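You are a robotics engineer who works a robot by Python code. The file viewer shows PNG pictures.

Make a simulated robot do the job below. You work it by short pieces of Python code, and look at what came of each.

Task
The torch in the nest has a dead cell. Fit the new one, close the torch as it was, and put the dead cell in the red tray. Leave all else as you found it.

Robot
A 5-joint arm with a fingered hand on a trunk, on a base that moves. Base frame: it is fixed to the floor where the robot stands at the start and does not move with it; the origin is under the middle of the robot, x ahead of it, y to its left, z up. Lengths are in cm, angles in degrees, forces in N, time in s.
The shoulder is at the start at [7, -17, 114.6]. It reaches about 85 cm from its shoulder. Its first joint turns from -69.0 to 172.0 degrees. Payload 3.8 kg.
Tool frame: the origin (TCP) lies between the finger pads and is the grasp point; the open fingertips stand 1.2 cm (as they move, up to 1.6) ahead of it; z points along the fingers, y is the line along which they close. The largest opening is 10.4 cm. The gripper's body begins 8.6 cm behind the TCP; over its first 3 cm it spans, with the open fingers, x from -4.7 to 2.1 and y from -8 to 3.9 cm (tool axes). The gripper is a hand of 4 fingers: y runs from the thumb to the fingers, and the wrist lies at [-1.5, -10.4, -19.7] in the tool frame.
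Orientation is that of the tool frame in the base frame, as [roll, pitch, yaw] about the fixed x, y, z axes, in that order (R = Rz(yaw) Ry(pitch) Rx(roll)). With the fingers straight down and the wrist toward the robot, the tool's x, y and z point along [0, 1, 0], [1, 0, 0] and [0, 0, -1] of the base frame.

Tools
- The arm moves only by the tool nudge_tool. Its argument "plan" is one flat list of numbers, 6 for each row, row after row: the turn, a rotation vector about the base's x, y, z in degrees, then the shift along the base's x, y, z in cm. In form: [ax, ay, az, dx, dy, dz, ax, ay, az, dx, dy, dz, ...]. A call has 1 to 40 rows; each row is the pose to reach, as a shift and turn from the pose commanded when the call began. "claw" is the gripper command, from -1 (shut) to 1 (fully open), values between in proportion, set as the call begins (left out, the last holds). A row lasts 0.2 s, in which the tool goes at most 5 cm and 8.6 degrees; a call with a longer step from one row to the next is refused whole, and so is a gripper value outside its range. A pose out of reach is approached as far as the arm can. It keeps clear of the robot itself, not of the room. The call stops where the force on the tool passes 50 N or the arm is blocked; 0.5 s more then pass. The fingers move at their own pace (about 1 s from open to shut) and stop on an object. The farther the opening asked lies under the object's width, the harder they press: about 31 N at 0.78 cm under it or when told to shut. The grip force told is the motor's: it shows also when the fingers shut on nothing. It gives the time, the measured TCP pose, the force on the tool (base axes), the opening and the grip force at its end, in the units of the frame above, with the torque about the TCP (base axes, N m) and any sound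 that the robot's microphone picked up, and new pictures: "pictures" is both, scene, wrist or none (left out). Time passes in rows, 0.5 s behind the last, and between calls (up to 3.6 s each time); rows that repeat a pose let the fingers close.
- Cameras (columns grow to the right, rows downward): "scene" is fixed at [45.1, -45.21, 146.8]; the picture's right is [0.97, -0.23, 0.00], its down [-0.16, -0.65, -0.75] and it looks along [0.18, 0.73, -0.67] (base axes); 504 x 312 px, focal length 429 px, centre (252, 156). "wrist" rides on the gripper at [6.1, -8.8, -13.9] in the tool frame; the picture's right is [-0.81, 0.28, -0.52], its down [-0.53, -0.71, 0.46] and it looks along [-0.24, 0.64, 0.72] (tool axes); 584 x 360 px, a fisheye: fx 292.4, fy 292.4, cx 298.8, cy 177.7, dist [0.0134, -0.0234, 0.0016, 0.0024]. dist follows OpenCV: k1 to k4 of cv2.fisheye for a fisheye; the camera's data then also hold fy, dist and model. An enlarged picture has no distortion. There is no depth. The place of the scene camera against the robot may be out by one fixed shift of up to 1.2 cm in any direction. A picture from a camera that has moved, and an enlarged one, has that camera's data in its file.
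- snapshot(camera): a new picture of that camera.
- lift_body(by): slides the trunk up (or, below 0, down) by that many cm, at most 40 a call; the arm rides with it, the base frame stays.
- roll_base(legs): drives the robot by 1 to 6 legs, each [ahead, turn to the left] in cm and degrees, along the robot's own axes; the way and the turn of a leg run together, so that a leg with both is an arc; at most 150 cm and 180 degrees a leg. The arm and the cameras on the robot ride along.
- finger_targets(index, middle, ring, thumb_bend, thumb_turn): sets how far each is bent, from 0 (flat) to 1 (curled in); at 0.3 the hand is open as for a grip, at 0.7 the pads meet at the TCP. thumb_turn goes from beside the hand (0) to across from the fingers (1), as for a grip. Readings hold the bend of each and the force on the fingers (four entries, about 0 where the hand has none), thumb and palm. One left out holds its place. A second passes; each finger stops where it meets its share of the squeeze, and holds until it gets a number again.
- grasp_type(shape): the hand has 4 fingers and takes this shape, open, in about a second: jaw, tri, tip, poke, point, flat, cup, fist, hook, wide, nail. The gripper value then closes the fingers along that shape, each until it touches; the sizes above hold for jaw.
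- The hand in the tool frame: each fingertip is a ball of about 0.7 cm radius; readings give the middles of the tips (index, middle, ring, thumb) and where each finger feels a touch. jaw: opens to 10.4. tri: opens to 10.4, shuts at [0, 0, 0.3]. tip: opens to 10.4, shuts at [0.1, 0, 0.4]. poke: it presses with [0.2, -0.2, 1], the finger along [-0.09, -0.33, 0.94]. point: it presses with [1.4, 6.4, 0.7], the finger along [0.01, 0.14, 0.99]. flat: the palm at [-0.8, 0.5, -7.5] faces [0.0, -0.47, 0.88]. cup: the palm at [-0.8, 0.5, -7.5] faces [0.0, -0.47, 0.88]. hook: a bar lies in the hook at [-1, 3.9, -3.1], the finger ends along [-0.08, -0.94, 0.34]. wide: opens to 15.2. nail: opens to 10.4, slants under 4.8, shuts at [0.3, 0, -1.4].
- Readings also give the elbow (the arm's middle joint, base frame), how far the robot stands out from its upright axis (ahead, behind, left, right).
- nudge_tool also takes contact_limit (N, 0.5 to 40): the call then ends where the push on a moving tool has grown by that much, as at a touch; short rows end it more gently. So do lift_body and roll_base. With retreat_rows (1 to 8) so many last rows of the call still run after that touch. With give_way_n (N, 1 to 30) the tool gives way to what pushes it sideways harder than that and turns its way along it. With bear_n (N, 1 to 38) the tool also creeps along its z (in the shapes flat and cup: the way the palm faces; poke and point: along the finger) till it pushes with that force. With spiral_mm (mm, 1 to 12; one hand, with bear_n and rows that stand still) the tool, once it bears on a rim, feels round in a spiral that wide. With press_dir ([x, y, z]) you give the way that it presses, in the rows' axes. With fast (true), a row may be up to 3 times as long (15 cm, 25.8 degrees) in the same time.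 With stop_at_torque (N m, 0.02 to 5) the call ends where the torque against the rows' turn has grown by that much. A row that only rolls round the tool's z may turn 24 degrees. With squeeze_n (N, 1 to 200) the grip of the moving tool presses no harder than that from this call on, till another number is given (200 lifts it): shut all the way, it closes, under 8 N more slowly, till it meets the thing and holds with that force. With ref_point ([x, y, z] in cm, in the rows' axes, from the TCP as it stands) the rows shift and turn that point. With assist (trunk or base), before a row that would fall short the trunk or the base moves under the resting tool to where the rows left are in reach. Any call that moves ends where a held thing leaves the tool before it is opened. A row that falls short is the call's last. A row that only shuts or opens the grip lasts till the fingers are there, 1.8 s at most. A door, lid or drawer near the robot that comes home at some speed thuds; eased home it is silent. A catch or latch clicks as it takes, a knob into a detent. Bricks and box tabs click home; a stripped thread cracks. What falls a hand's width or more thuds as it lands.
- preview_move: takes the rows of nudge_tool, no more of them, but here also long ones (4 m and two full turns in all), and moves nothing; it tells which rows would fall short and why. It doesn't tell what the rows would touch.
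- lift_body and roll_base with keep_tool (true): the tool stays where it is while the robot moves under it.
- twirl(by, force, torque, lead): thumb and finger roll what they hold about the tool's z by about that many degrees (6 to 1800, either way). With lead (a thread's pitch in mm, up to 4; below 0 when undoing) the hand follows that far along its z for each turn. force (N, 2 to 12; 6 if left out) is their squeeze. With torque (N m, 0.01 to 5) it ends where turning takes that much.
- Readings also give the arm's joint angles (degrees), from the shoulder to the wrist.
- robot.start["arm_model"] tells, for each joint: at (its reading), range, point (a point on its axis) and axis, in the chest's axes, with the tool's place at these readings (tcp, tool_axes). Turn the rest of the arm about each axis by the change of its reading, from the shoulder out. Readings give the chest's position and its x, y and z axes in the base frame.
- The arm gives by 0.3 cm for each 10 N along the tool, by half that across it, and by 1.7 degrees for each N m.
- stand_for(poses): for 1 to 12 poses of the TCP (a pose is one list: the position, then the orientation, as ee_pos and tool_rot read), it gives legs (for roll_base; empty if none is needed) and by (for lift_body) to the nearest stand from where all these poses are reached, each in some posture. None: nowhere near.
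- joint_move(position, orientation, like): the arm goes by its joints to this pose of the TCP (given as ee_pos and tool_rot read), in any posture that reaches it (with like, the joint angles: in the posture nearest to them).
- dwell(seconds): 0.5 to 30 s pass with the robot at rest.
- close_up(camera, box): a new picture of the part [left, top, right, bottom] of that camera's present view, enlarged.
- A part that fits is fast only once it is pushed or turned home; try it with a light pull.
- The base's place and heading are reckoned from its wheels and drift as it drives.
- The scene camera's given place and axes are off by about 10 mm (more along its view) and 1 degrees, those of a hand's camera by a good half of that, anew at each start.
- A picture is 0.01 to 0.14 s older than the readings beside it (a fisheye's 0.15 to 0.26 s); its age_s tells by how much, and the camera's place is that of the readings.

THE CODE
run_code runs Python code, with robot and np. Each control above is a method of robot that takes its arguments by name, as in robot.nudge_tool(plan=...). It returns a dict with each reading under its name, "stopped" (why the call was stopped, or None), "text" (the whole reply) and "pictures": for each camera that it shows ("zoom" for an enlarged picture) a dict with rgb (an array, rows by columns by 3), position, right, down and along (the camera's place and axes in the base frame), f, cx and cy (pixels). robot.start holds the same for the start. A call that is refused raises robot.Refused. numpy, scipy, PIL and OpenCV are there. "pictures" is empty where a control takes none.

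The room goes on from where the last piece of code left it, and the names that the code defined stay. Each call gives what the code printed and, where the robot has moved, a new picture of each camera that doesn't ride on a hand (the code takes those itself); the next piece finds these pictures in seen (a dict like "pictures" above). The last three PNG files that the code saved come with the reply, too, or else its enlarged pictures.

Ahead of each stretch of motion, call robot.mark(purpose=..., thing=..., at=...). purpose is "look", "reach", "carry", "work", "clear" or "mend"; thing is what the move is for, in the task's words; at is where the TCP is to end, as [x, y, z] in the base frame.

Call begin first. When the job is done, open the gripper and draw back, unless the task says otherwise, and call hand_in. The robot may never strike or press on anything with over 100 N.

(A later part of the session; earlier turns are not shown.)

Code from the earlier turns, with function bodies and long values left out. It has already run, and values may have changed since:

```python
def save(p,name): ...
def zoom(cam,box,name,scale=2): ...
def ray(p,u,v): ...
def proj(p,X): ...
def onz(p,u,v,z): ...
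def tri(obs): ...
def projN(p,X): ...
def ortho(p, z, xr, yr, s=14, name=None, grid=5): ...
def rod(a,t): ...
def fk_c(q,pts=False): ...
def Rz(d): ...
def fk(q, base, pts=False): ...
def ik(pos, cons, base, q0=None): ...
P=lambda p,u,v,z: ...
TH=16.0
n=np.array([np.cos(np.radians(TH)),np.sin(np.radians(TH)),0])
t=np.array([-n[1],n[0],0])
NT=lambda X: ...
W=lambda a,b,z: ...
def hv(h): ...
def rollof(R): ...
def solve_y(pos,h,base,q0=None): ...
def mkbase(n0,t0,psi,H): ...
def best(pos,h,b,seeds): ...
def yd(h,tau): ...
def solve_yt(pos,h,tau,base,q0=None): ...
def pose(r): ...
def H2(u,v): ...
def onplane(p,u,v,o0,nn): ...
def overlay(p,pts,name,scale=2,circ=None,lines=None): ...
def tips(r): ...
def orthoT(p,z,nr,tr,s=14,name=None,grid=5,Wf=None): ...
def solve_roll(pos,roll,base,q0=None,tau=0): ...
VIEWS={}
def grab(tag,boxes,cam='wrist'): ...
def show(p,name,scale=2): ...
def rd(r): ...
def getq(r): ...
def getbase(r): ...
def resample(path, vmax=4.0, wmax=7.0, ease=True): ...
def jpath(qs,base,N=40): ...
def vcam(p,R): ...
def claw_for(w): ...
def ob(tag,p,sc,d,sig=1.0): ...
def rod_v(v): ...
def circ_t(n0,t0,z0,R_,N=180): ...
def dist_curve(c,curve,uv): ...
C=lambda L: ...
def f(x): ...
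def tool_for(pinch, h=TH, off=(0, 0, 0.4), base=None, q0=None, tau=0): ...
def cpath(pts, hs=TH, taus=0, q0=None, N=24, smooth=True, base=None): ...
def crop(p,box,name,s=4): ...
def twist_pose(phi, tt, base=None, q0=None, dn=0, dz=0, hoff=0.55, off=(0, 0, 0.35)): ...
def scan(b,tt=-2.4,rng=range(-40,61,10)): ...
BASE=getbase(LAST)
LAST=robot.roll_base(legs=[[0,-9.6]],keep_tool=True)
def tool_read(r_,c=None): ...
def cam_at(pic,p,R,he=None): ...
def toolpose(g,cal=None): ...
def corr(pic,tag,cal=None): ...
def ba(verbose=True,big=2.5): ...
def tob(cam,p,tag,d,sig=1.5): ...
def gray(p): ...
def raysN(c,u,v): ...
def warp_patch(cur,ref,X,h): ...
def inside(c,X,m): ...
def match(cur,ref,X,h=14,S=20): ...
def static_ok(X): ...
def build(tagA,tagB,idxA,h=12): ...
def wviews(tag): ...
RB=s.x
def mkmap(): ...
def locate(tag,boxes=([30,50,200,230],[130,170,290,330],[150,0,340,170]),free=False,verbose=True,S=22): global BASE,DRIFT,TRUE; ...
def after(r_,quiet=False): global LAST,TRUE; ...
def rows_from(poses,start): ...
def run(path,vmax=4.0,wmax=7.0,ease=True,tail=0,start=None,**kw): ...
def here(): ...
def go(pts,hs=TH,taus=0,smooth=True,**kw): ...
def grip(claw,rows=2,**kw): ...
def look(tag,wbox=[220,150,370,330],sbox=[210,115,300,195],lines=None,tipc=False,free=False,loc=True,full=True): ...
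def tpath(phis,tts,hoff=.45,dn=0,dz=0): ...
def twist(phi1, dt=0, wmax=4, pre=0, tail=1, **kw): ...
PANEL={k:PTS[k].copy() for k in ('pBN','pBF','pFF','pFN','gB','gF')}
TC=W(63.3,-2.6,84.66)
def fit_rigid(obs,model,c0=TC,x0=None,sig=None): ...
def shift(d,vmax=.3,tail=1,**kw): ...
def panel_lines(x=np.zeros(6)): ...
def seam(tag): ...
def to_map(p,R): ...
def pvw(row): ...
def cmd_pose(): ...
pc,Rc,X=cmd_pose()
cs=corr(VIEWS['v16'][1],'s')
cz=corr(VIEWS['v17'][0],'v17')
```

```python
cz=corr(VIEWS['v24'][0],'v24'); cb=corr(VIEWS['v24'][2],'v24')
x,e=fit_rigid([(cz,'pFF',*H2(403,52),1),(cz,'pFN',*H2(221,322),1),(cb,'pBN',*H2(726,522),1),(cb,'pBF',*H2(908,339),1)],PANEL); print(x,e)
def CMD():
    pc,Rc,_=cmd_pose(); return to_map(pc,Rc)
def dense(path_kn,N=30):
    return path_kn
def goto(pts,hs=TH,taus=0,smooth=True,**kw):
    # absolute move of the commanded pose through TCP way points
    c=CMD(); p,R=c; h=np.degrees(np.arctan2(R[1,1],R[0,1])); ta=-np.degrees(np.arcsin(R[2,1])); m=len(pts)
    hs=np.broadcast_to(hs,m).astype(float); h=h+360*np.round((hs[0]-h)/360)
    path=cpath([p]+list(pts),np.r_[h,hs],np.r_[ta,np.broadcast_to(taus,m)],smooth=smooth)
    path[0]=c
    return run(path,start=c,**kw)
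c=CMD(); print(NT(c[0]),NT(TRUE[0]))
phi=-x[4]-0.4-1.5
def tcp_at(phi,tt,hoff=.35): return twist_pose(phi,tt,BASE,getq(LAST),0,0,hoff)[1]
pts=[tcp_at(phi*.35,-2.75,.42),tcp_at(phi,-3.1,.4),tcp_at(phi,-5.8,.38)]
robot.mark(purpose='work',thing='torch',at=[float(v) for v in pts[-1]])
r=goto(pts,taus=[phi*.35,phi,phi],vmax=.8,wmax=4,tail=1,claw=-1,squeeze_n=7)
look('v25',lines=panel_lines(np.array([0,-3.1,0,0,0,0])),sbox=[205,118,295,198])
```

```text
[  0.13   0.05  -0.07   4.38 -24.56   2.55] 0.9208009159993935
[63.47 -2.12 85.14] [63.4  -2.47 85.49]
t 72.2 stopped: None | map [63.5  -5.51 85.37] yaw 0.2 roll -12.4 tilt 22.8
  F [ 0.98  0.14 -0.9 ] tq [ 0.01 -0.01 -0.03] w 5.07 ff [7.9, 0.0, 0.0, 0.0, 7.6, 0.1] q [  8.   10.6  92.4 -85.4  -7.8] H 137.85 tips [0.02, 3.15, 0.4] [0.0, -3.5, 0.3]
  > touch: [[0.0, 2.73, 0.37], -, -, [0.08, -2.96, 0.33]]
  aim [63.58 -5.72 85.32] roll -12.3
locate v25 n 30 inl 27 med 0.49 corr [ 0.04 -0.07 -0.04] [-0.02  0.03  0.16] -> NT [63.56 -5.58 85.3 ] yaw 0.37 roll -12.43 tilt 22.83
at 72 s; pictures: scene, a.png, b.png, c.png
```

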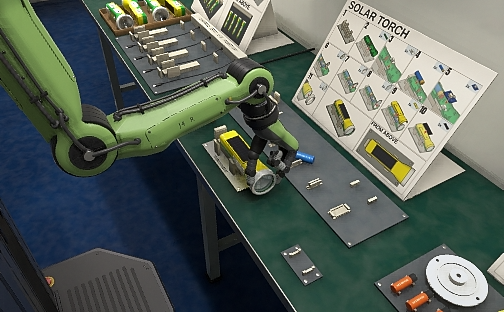

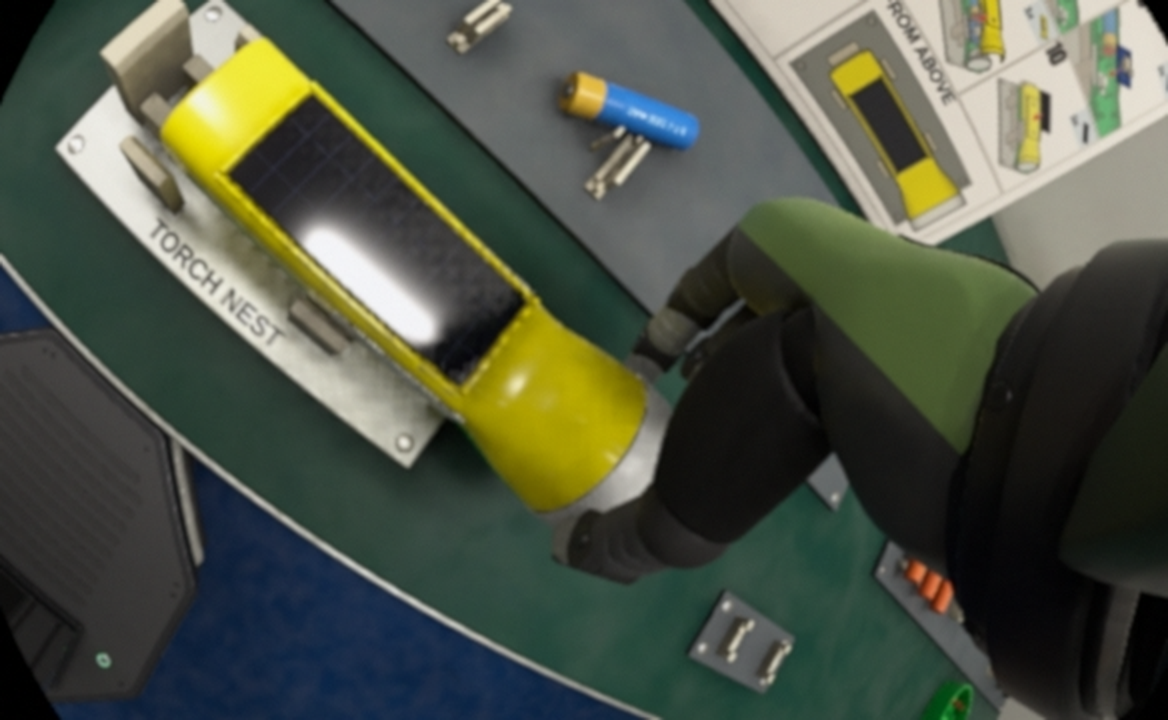

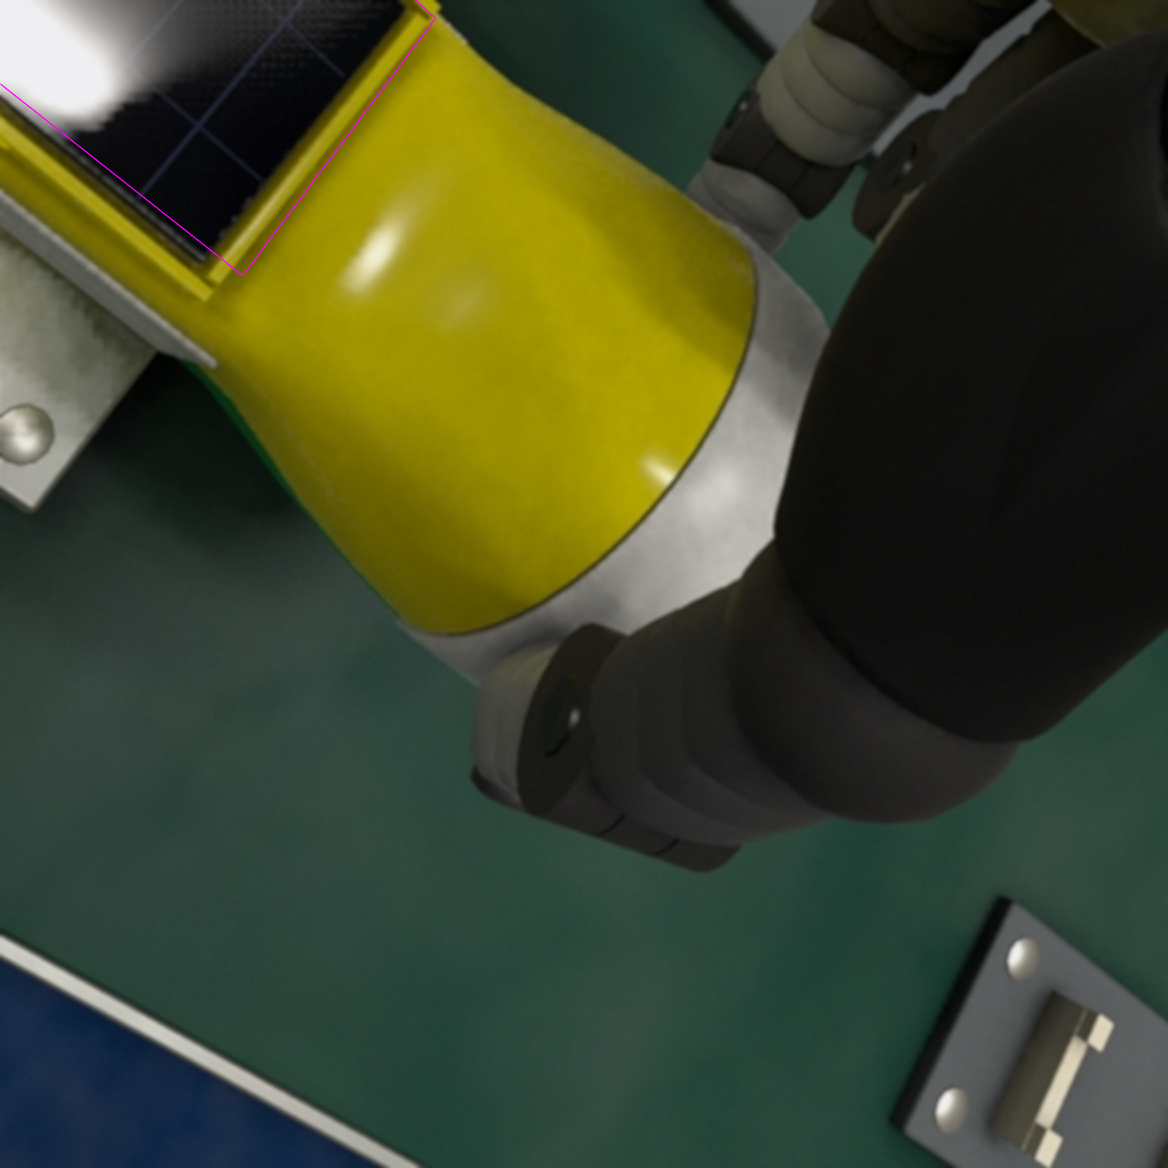

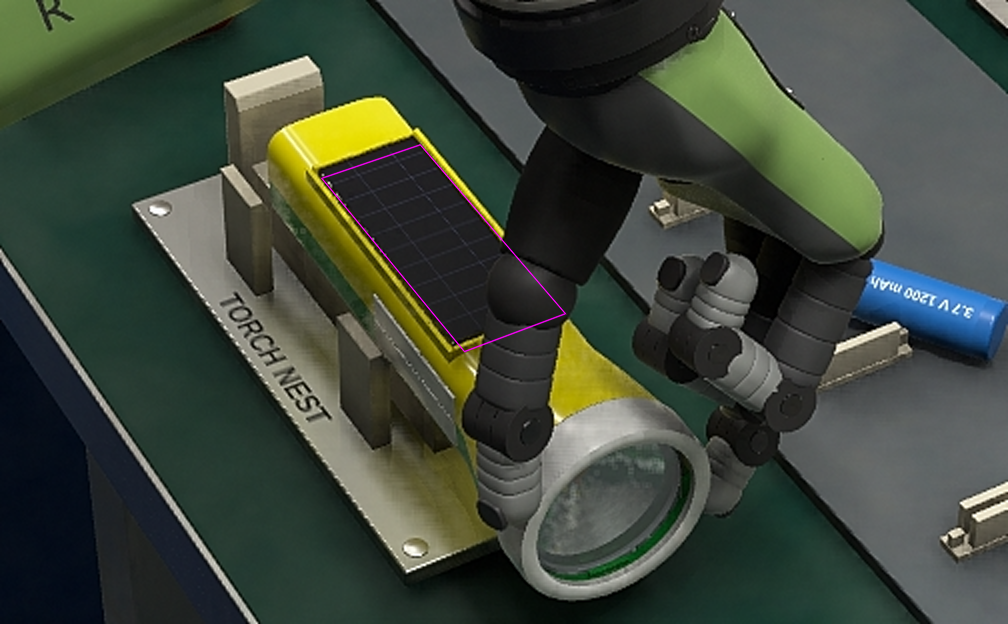

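```python
r=grip(claw_for(6.7),rows=1,squeeze_n=200)
robot.mark(purpose='reach',thing='head of the torch',at=[float(v) for v in W(63.3,-3.6,87.5)])
r=goto([W(63.6,-5.0,87.2),W(63.3,-3.6,88.4)],taus=[14,0],vmax=1.5)
r=goto([W(63.3,-3.6,87.9)],vmax=.2,claw=claw_for(3.3),tail=1)
look('v26',lines=panel_lines(np.array([0,-2.8,0,0,0,0]))+[circ_t(63.28,-4.7,84.66,2.85)],sbox=[205,118,295,198],tipc=True,full=False)
```

```text
t 73.8 stopped: None | map [63.52 -5.51 85.4 ] yaw 0.3 roll -12.4 tilt 22.6
  F [ 0.03  0.1  -0.5 ] tq [0.   0.01 0.  ] w 6.75 ff [0.1, 0.1, 0.1, 0.0, 0.0, 0.0] q [  8.   10.6  92.5 -85.4  -7.7] H 137.85 tips [0.0, 4.08, 0.42] [-0.02, -4.23, 0.25]
  > mean force: [0.04, 0.26, -0.06]
t 75.3 stopped: None | map [63.32 -3.56 88.41] yaw -0.1 roll -11.1 tilt 0.0
  F [0.5 1.  0.5] tq [0.01 0.01 0.02] w 6.76 ff [0.0, 0.0, 0.0, 0.0, 0.0, 0.0] q [ -6.5  11.7 110.1 -66.6   0.9] H 137.86 tips [0.0, 4.08, 0.42] [-0.02, -4.23, 0.25]
  aim [63.3 -3.6 88.4] roll -10.9
t 76.7 stopped: None | map [63.29 -3.5  88.02] yaw -0.0 roll -11.0 tilt 0.1
  F [ 0.14  0.48 -0.6 ] tq [0.02 0.02 0.02] w 3.02 ff [0.1, 0.1, 0.0, 0.0, 0.1, 0.1] q [ -6.5  11.6 109.4 -66.    0.8] H 137.85 tips [0.15, 1.91, 0.35] [0.13, -2.07, 0.14]
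  aim [63.3 -3.6 87.9] roll -10.8
locate v26 n 60 inl 60 med 0.29 corr [ 0.06 -0.07  0.01] [-0.08 -0.    0.12] -> NT [63.39 -3.59 88.01] yaw 0.10 roll -11.07 tilt 0.09
at 77 s; pictures: scene, b.png, c.png
```

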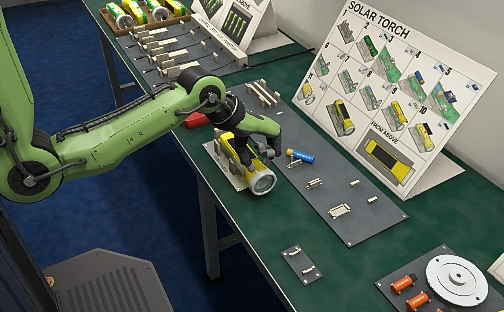

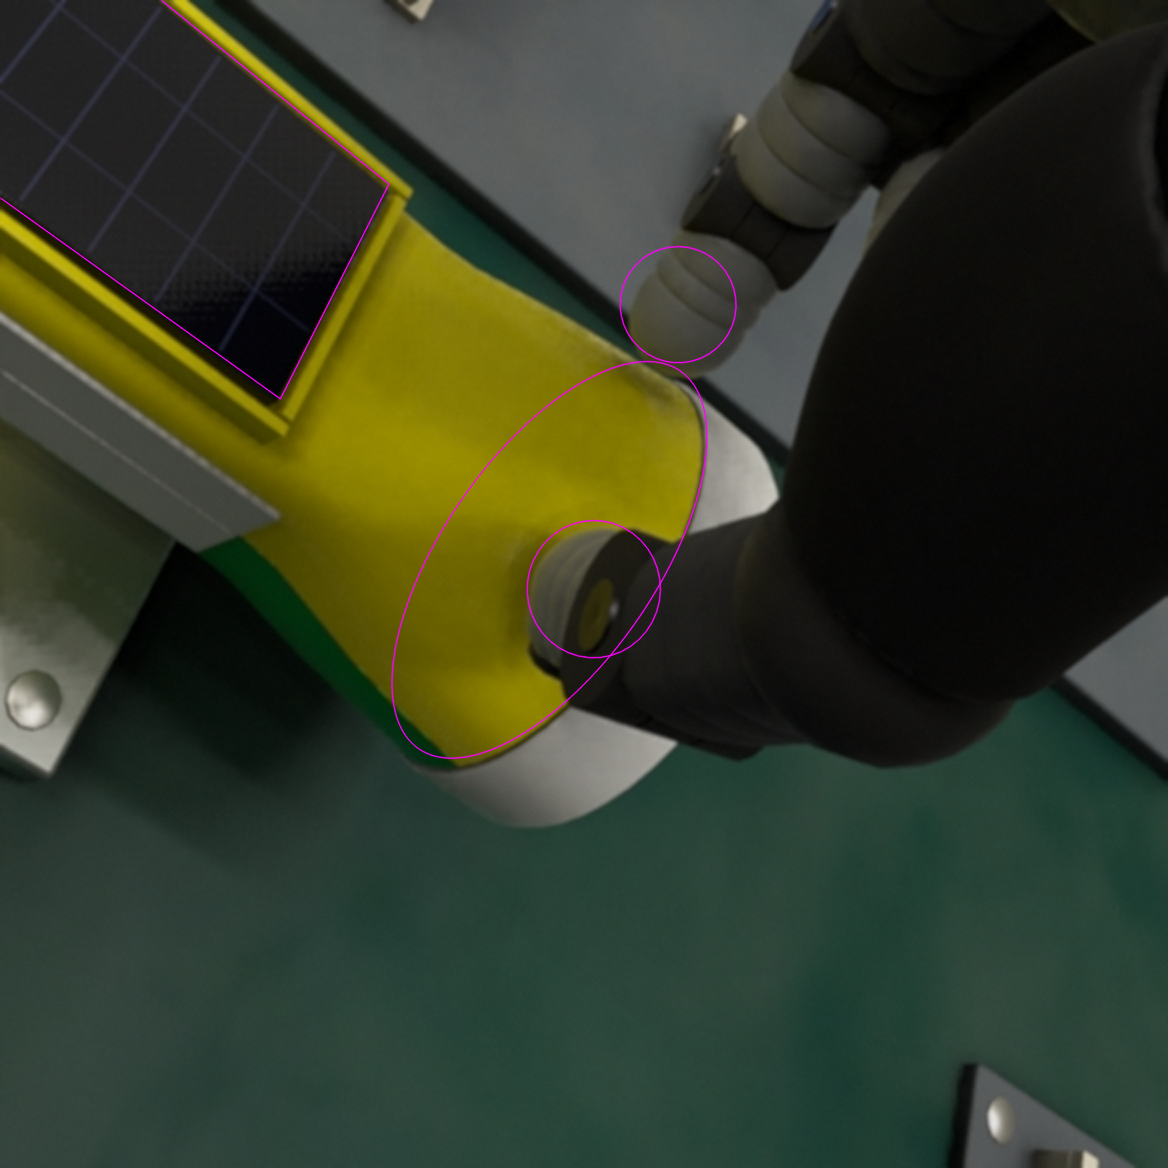

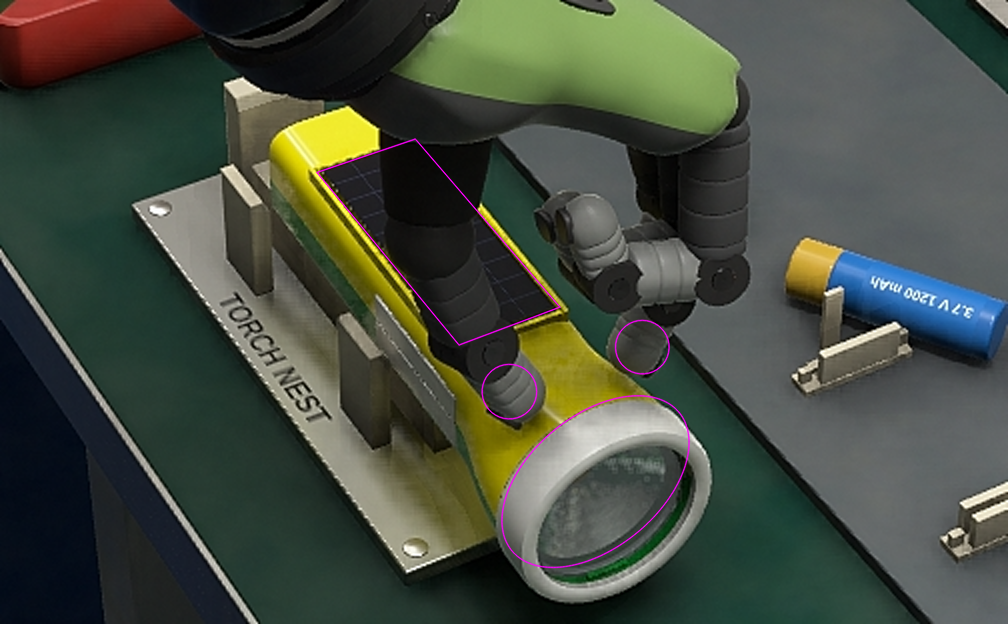

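```python
look('v27')
```

```text
locate v27 n 60 inl 60 med 0.28 corr [ 0.06 -0.07  0.01] [-0.08 -0.    0.12] -> NT [63.39 -3.59 88.01] yaw 0.10 roll -11.07 tilt 0.09
at 77 s; pictures: a.png, b.png, c.png
```

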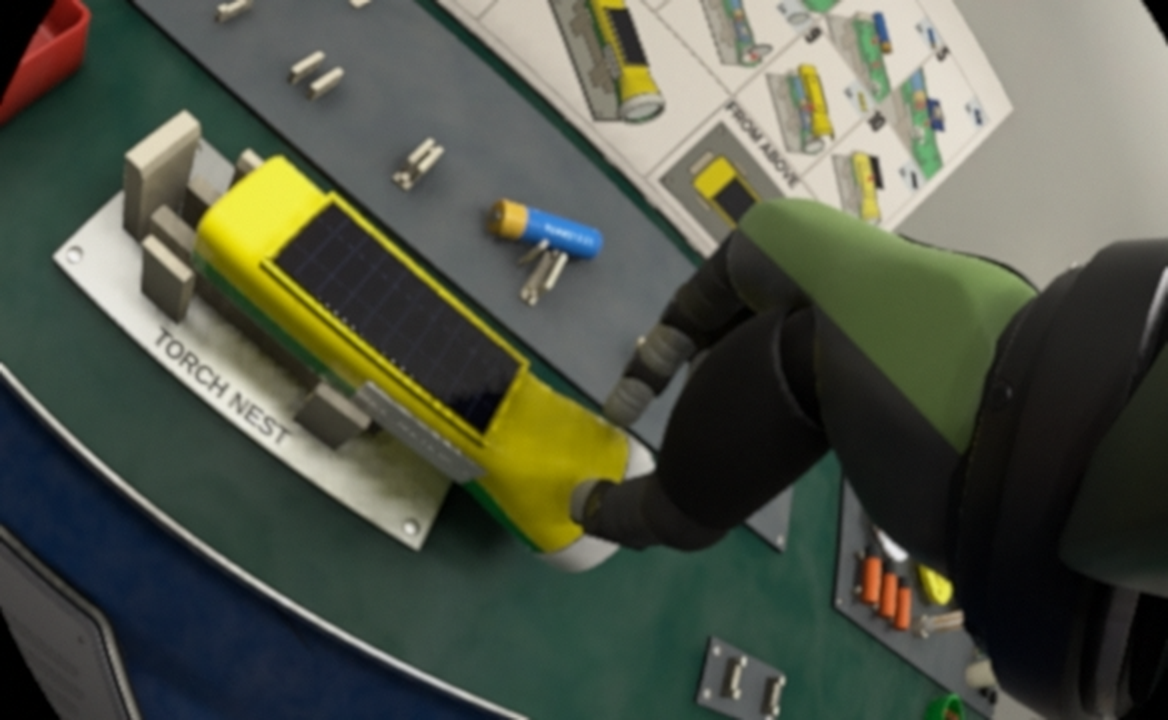

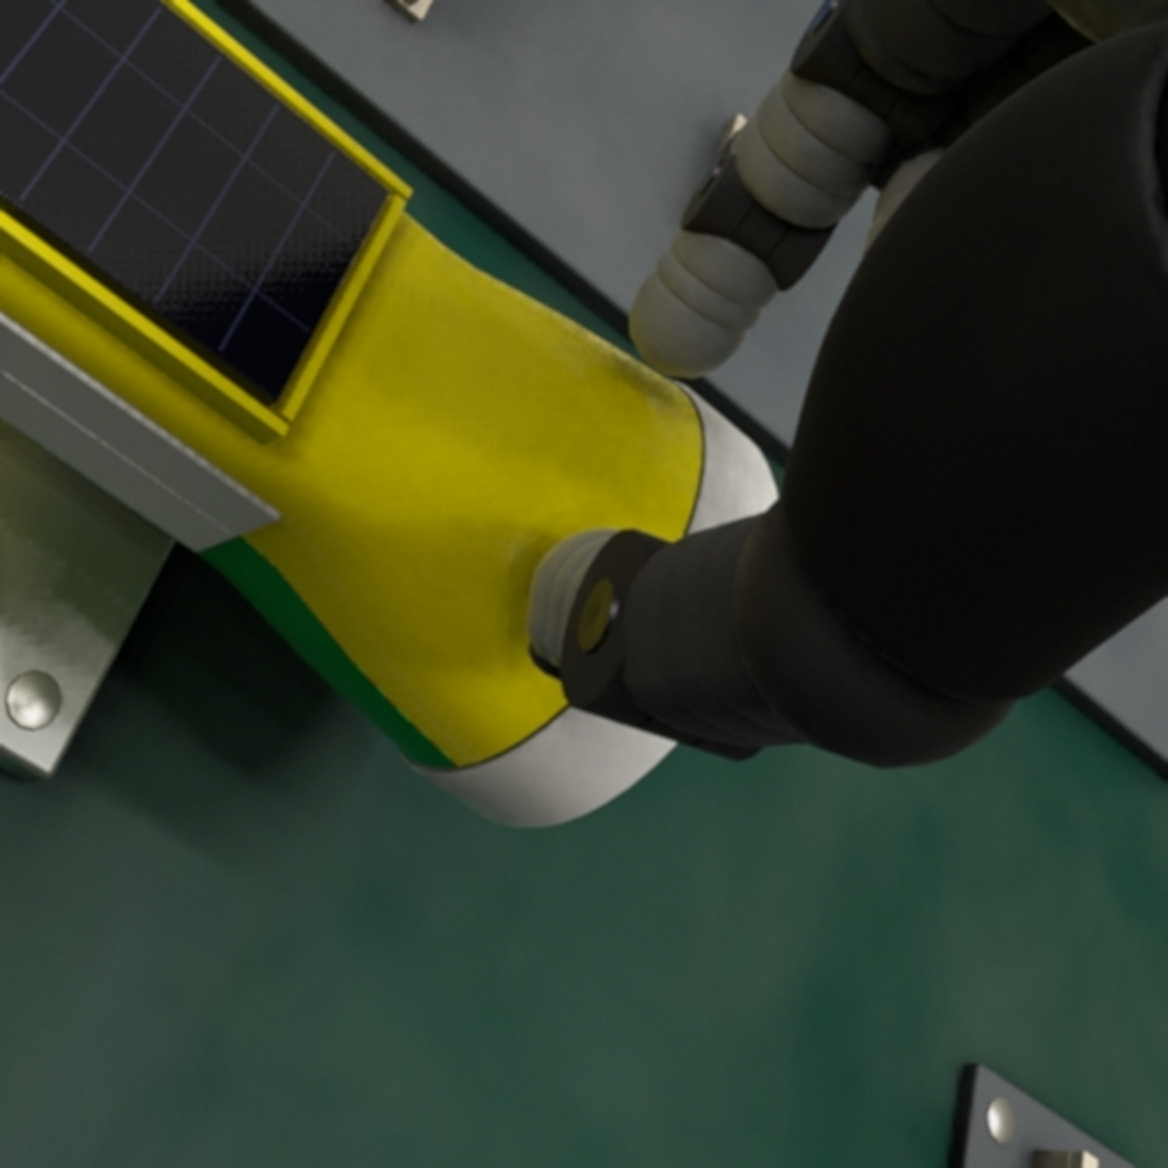

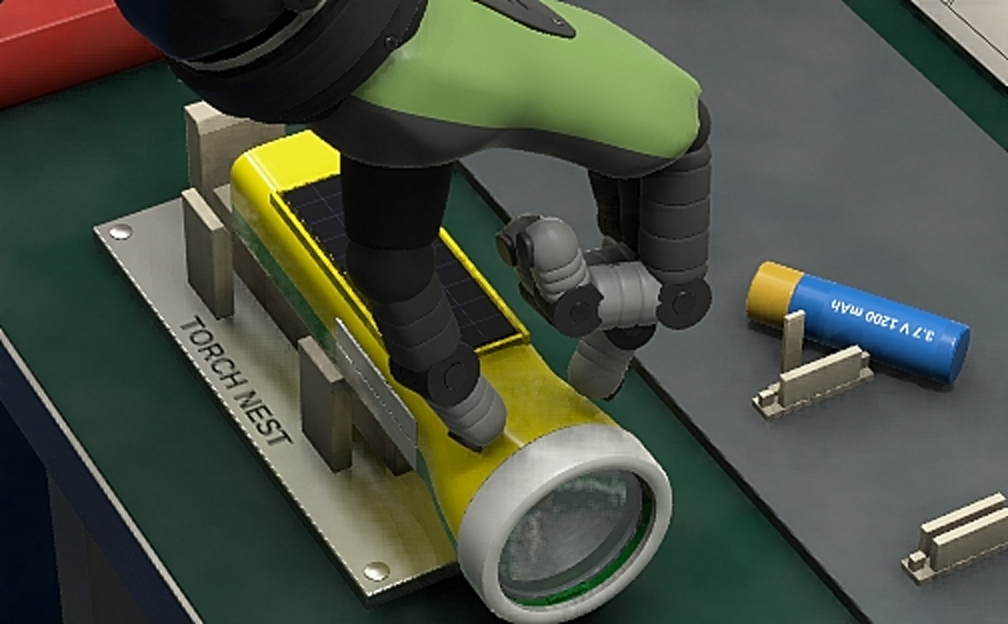

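```python
robot.mark(purpose='work',thing='torch head (press ring onto the mat)',at=[float(x) for x in W(63.33,-4.24,86.1)])
r=goto([W(63.35,-3.6,87.6),W(63.33,-3.93,87.0),W(63.33,-4.24,86.4),W(63.33,-4.26,86.1)],vmax=.35,tail=1,contact_limit=8)
look('v28')
```

```text
t 78.6 stopped: None | map [63.18 -4.19 86.14] yaw -0.0 roll -11.2 tilt 0.1
  F [0.4  1.03 0.8 ] tq [ 0.02 -0.03  0.05] w 3.14 ff [0.1, 0.1, 0.0, 0.1, 0.0, 0.0] q [ -7.   12.  105.8 -62.    1.1] H 137.86 tips [0.08, 2.34, 0.4] [0.02, -2.43, 0.33]
  aim [63.33 -4.26 86.1 ] roll -11.1
locate v28 n 49 inl 47 med 0.36 corr [ 0.09 -0.01  0.05] [-0.03  0.    0.06] -> NT [63.31 -4.21 86.15] yaw -0.01 roll -11.26 tilt 0.15
at 79 s; pictures: scene, a.png, b.png, c.png
```

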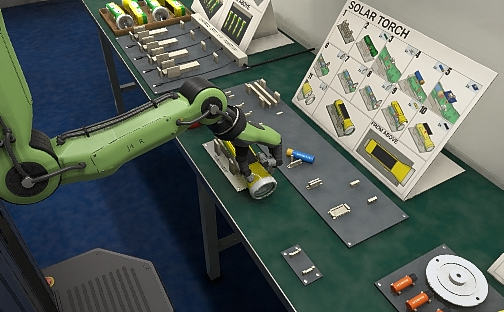

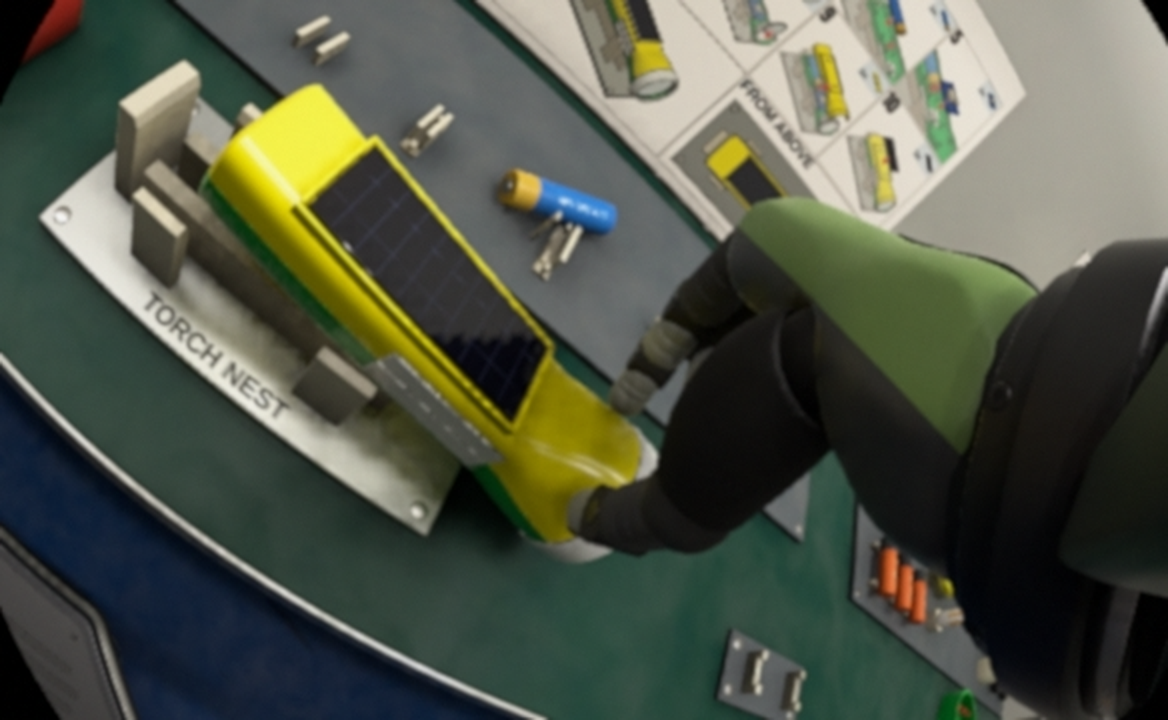

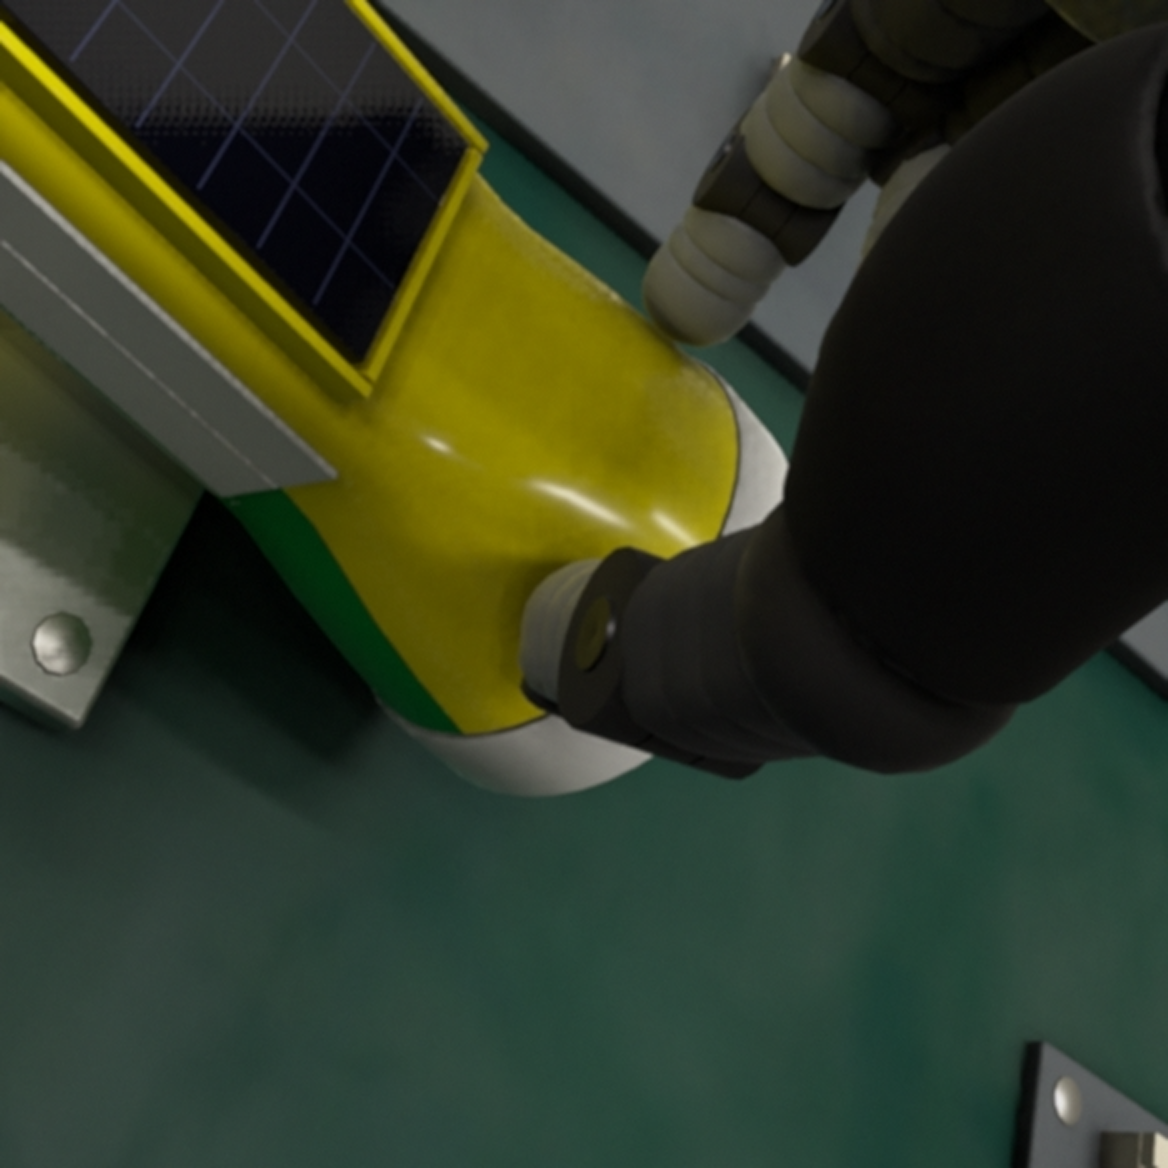

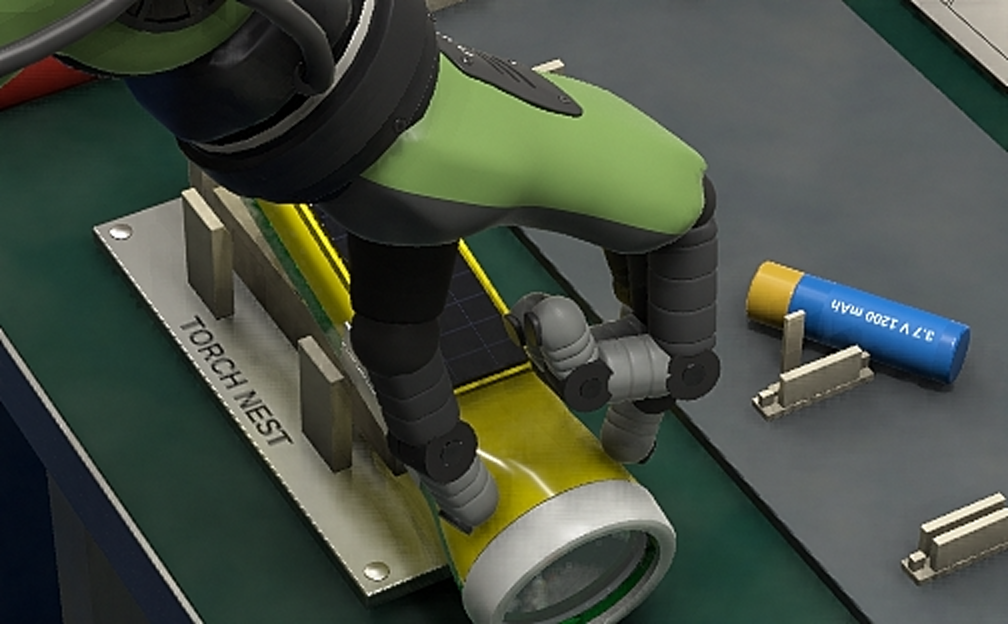

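```python
p=zoom('wrist',[90,30,310,250],'a.png')
cw=corr(p,'v28')
x=np.array([0,-2.8,0,0,0,0.])
print(NT(TC))
overlay(cw,[],'b.png',lines=panel_lines(np.array([0,-3.1,.3,11,0,0.])))
```

```text
[63.3  -2.6  84.66]
at 79 s; pictures: a.png, b.png
```

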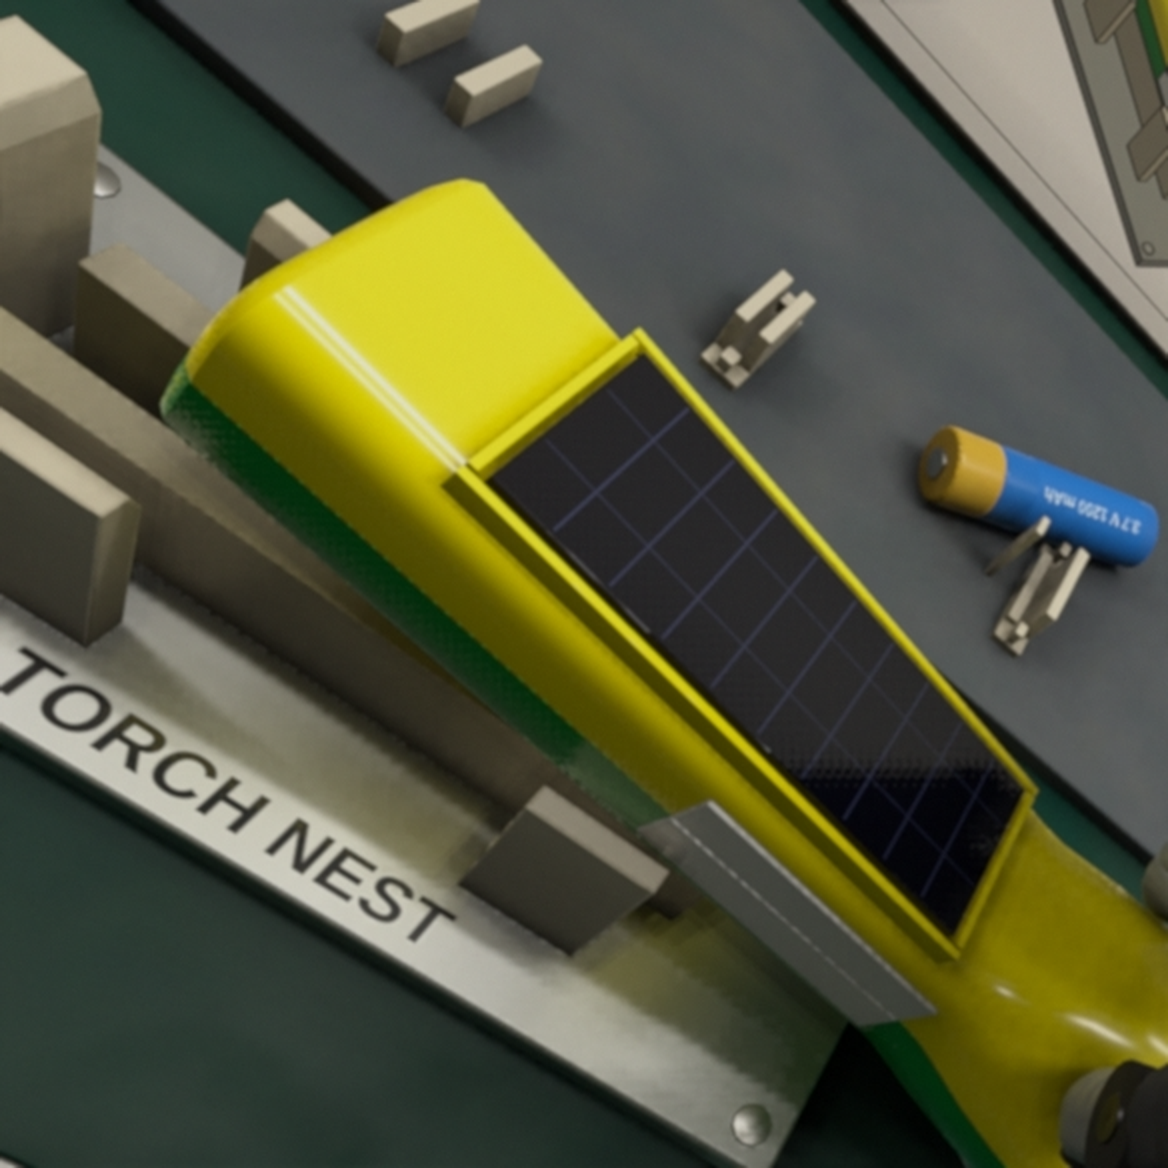

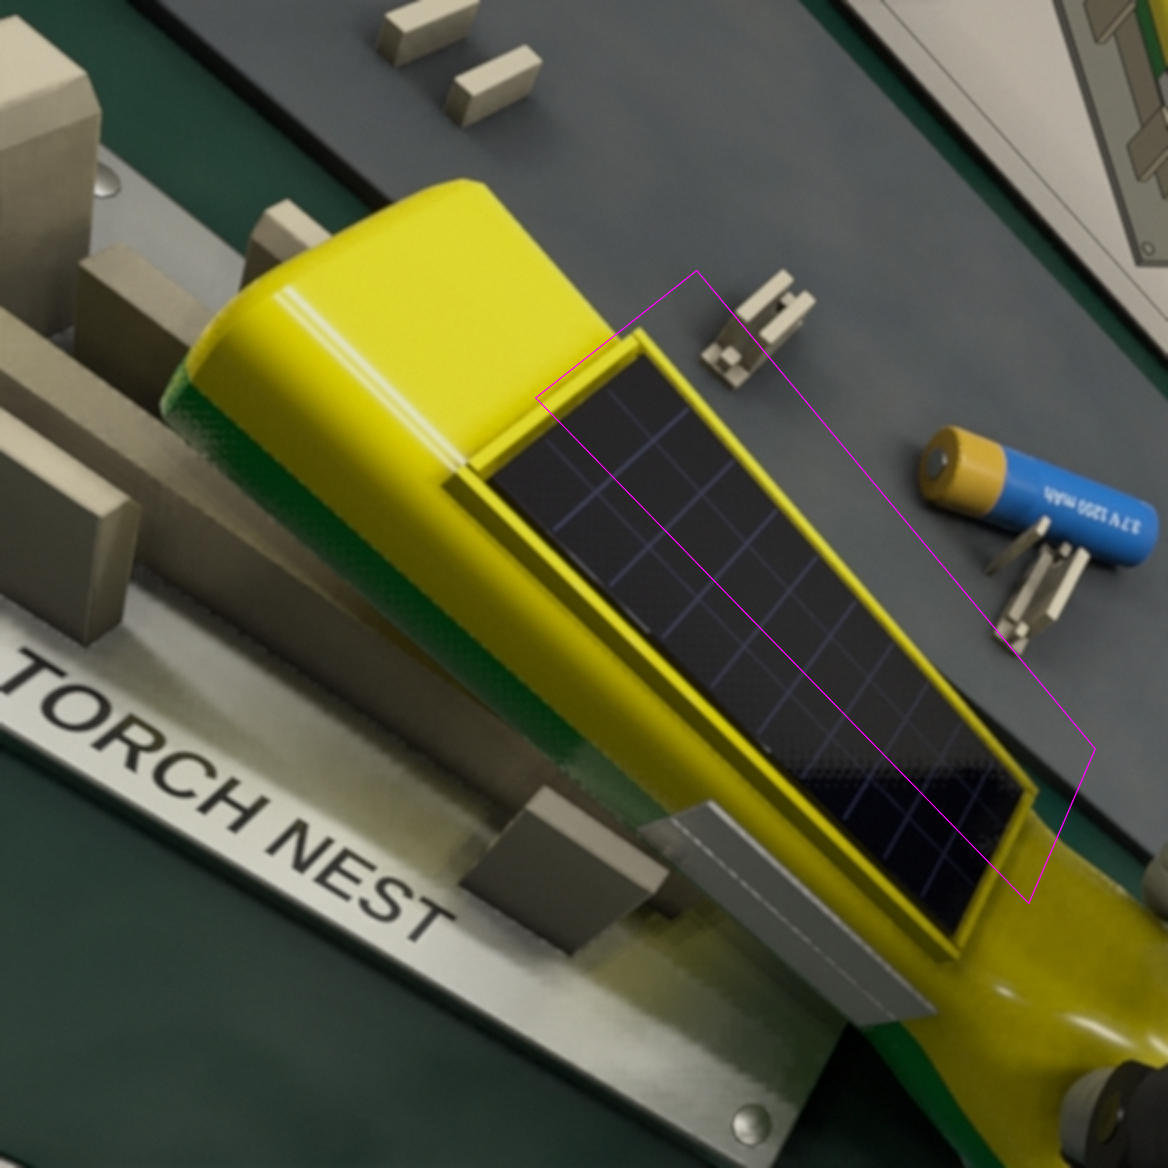

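```python
obs=[(cw,k,*H2(u,v),1.) for k,u,v in [('pBN',455,471),('pBF',640,328),('pFF',1036,791),('pFN',953,953),('gB',710,801),('gF',936,1011)]]
x,e=fit_rigid(obs,PANEL,x0=np.array([0,-3,-.8,8,0,0.]),sig=[.3,5,5,50,50,2.]); print(x,e)
T=lambda X,x: TC+rod_v(x[3]*n+x[4]*t+[0,0,x[5]])@(X-TC)+W(*x[:3])
print('ring bottom front',NT(T(W(63.3,-3.2,81.81),x)),'back',NT(T(W(63.3,-1.89,81.81),x)),'seam top',NT(T(W(63.3,-1.89,87.5),x)))
pp,RR=TRUE
for i in (0,3):
    X=pp+RR@np.array(LAST['fingertips'][i]); Xl=TC+rod_v(x[3]*n+x[4]*t+[0,0,x[5]]).T@(X-TC-W(*x[:3])); print(NT(X),NT(Xl),np.hypot(NT(Xl)[0]-63.3,Xl[2]-84.66))
```

```text
[-0.26 -2.92 -0.91 11.44 -5.55 -0.7 ] 5.1765181556966695
ring bottom front [63.31 -5.54 80.85] back [63.32 -4.26 81.11] seam top [62.76 -5.38 86.66]
[65.64 -4.21 85.74] [66.05 -0.92 86.09] 3.1009663528251394
[60.87 -4.26 85.83] [61.32 -0.96 86.65] 2.8102433228155608
at 79 s; pictures: none, as the robot has not moved
```

```python
ps=zoom('scene',[215,150,299,202],'a.png'); cs=corr(ps,'s')
L=panel_lines(x)+[[T(X,x) for X in circ_t(63.3,-1.89,84.66,2.85)],[T(X,x) for X in circ_t(63.3,-3.2,84.66,2.85)]]
overlay(cs,[],'b.png',lines=L)
overlay(cw,[T(PANEL[k],x) for k in PANEL],'c.png',lines=L)
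```

```text
at 79 s; pictures: a.png, b.png, c.png
```

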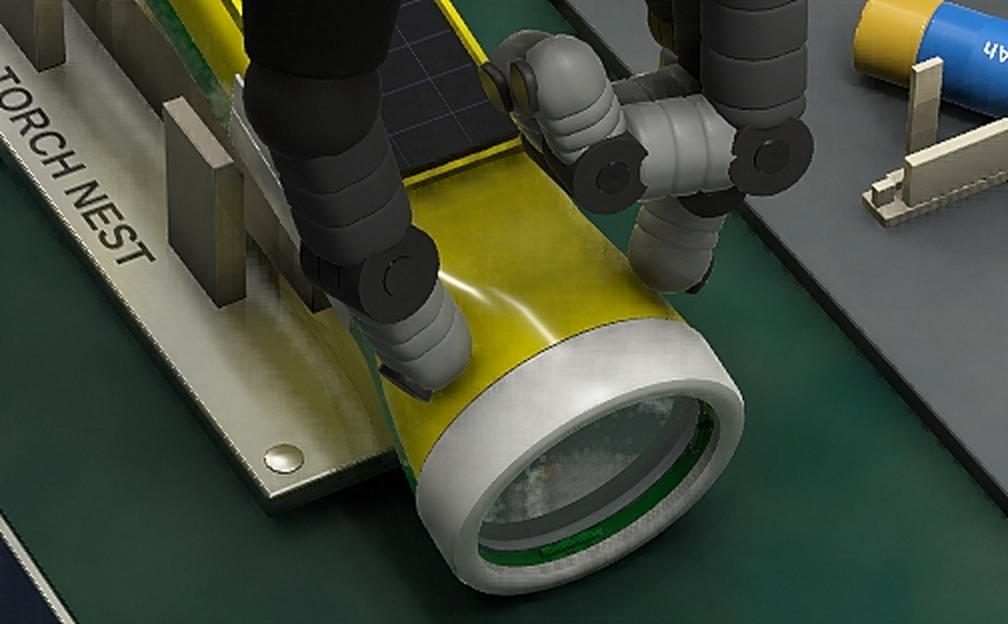

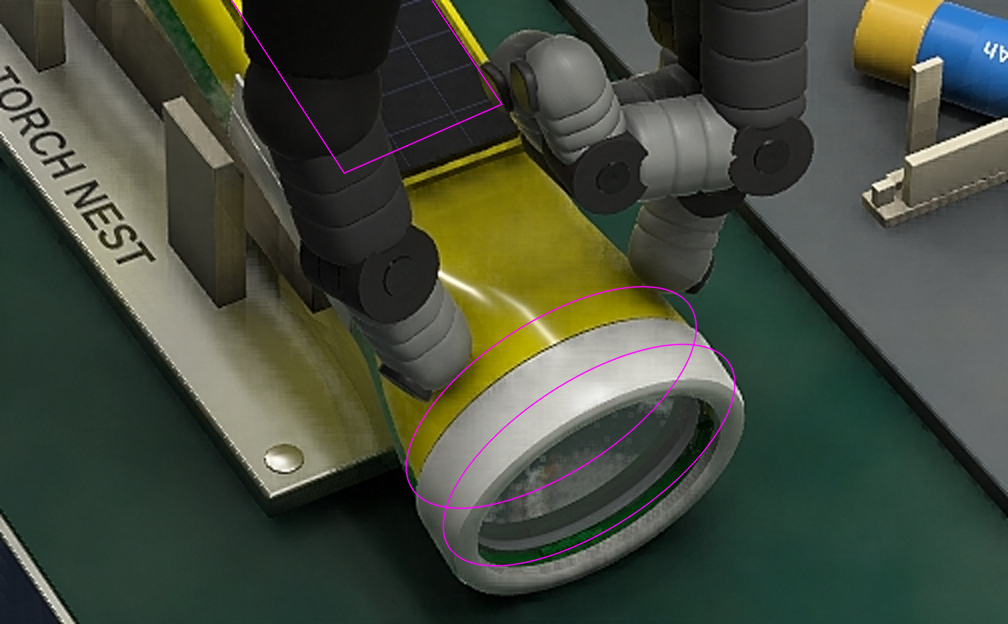

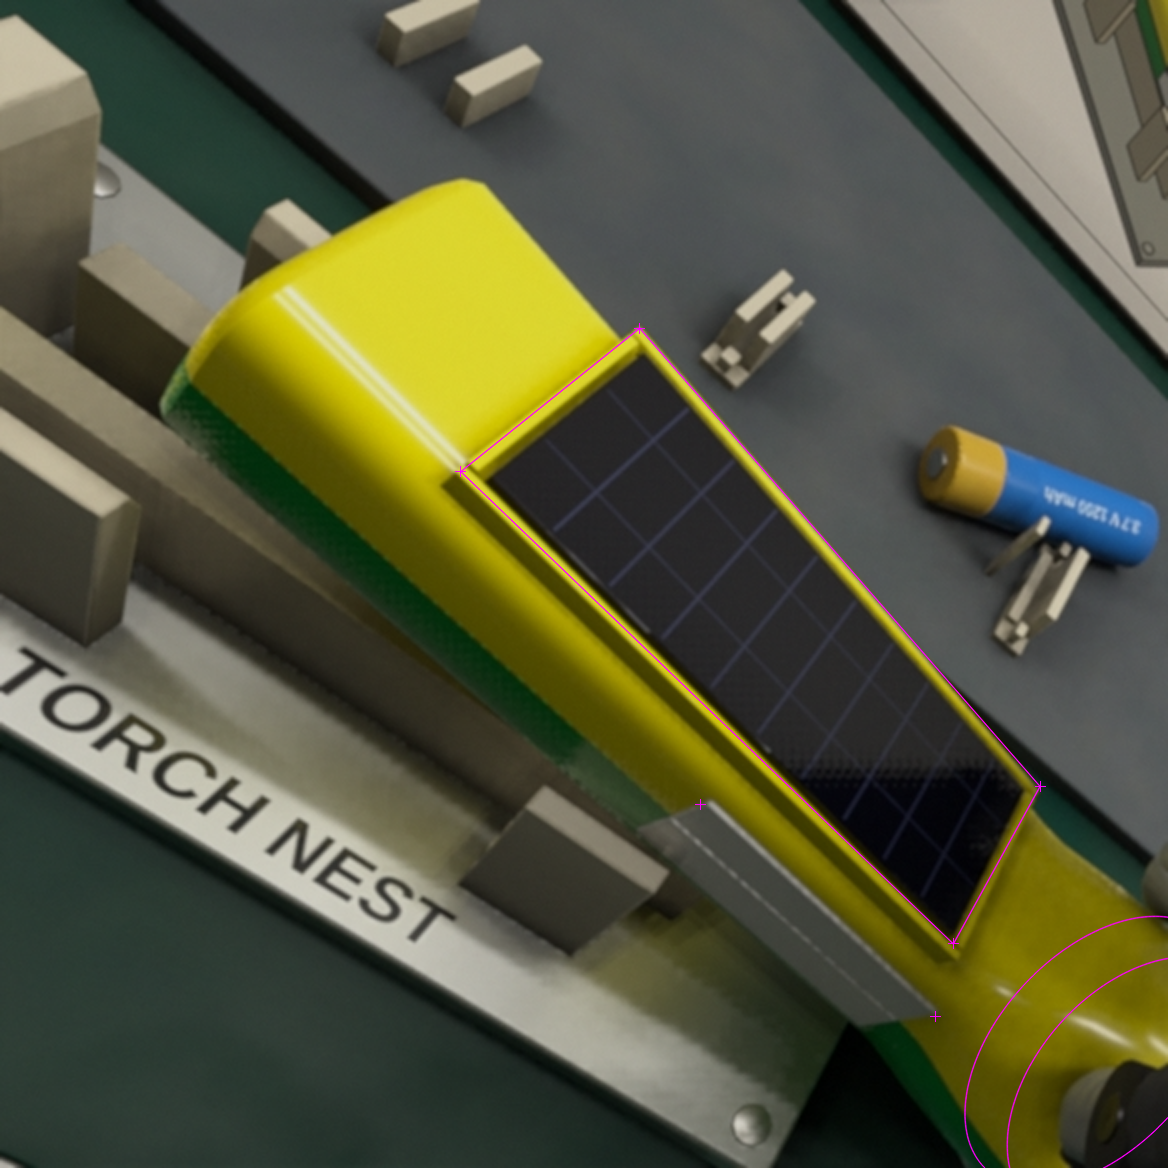

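```python
r=goto([W(63.33,-4.27,85.6)],vmax=.15,tail=2,contact_limit=22,claw=claw_for(2.4),squeeze_n=20)
look('v29',full=False,sbox=[215,150,299,202])
```

```text
t 80.5 stopped: None | map [63.24 -3.98 85.9 ] yaw 0.4 roll -11.2 tilt -0.4
  F [-1.32 -1.7   9.1 ] tq [-0.03  0.06  0.01] w 2.78 ff [3.8, 0.0, 0.0, 0.0, 8.2, 0.0] q [ -7.2  11.7 105.5 -60.9   0.6] H 137.74 tips [-0.04, 1.9, 0.33] [-0.15, -1.87, 0.17]
  > mean force: [0.1, -1.55, 9.43]
  > touch: [[0.19, 1.72, 0.88], -, -, [-0.01, -1.68, 0.65]]
  aim [63.33 -4.27 85.6 ] roll -11.0
locate v29 n 54 inl 53 med 0.37 corr [0.11 0.03 0.09] [-0.04 -0.02  0.11] -> NT [63.35 -3.98 86.02] yaw 0.53 roll -11.26 tilt -0.48
at 81 s; pictures: scene, b.png, c.png
```

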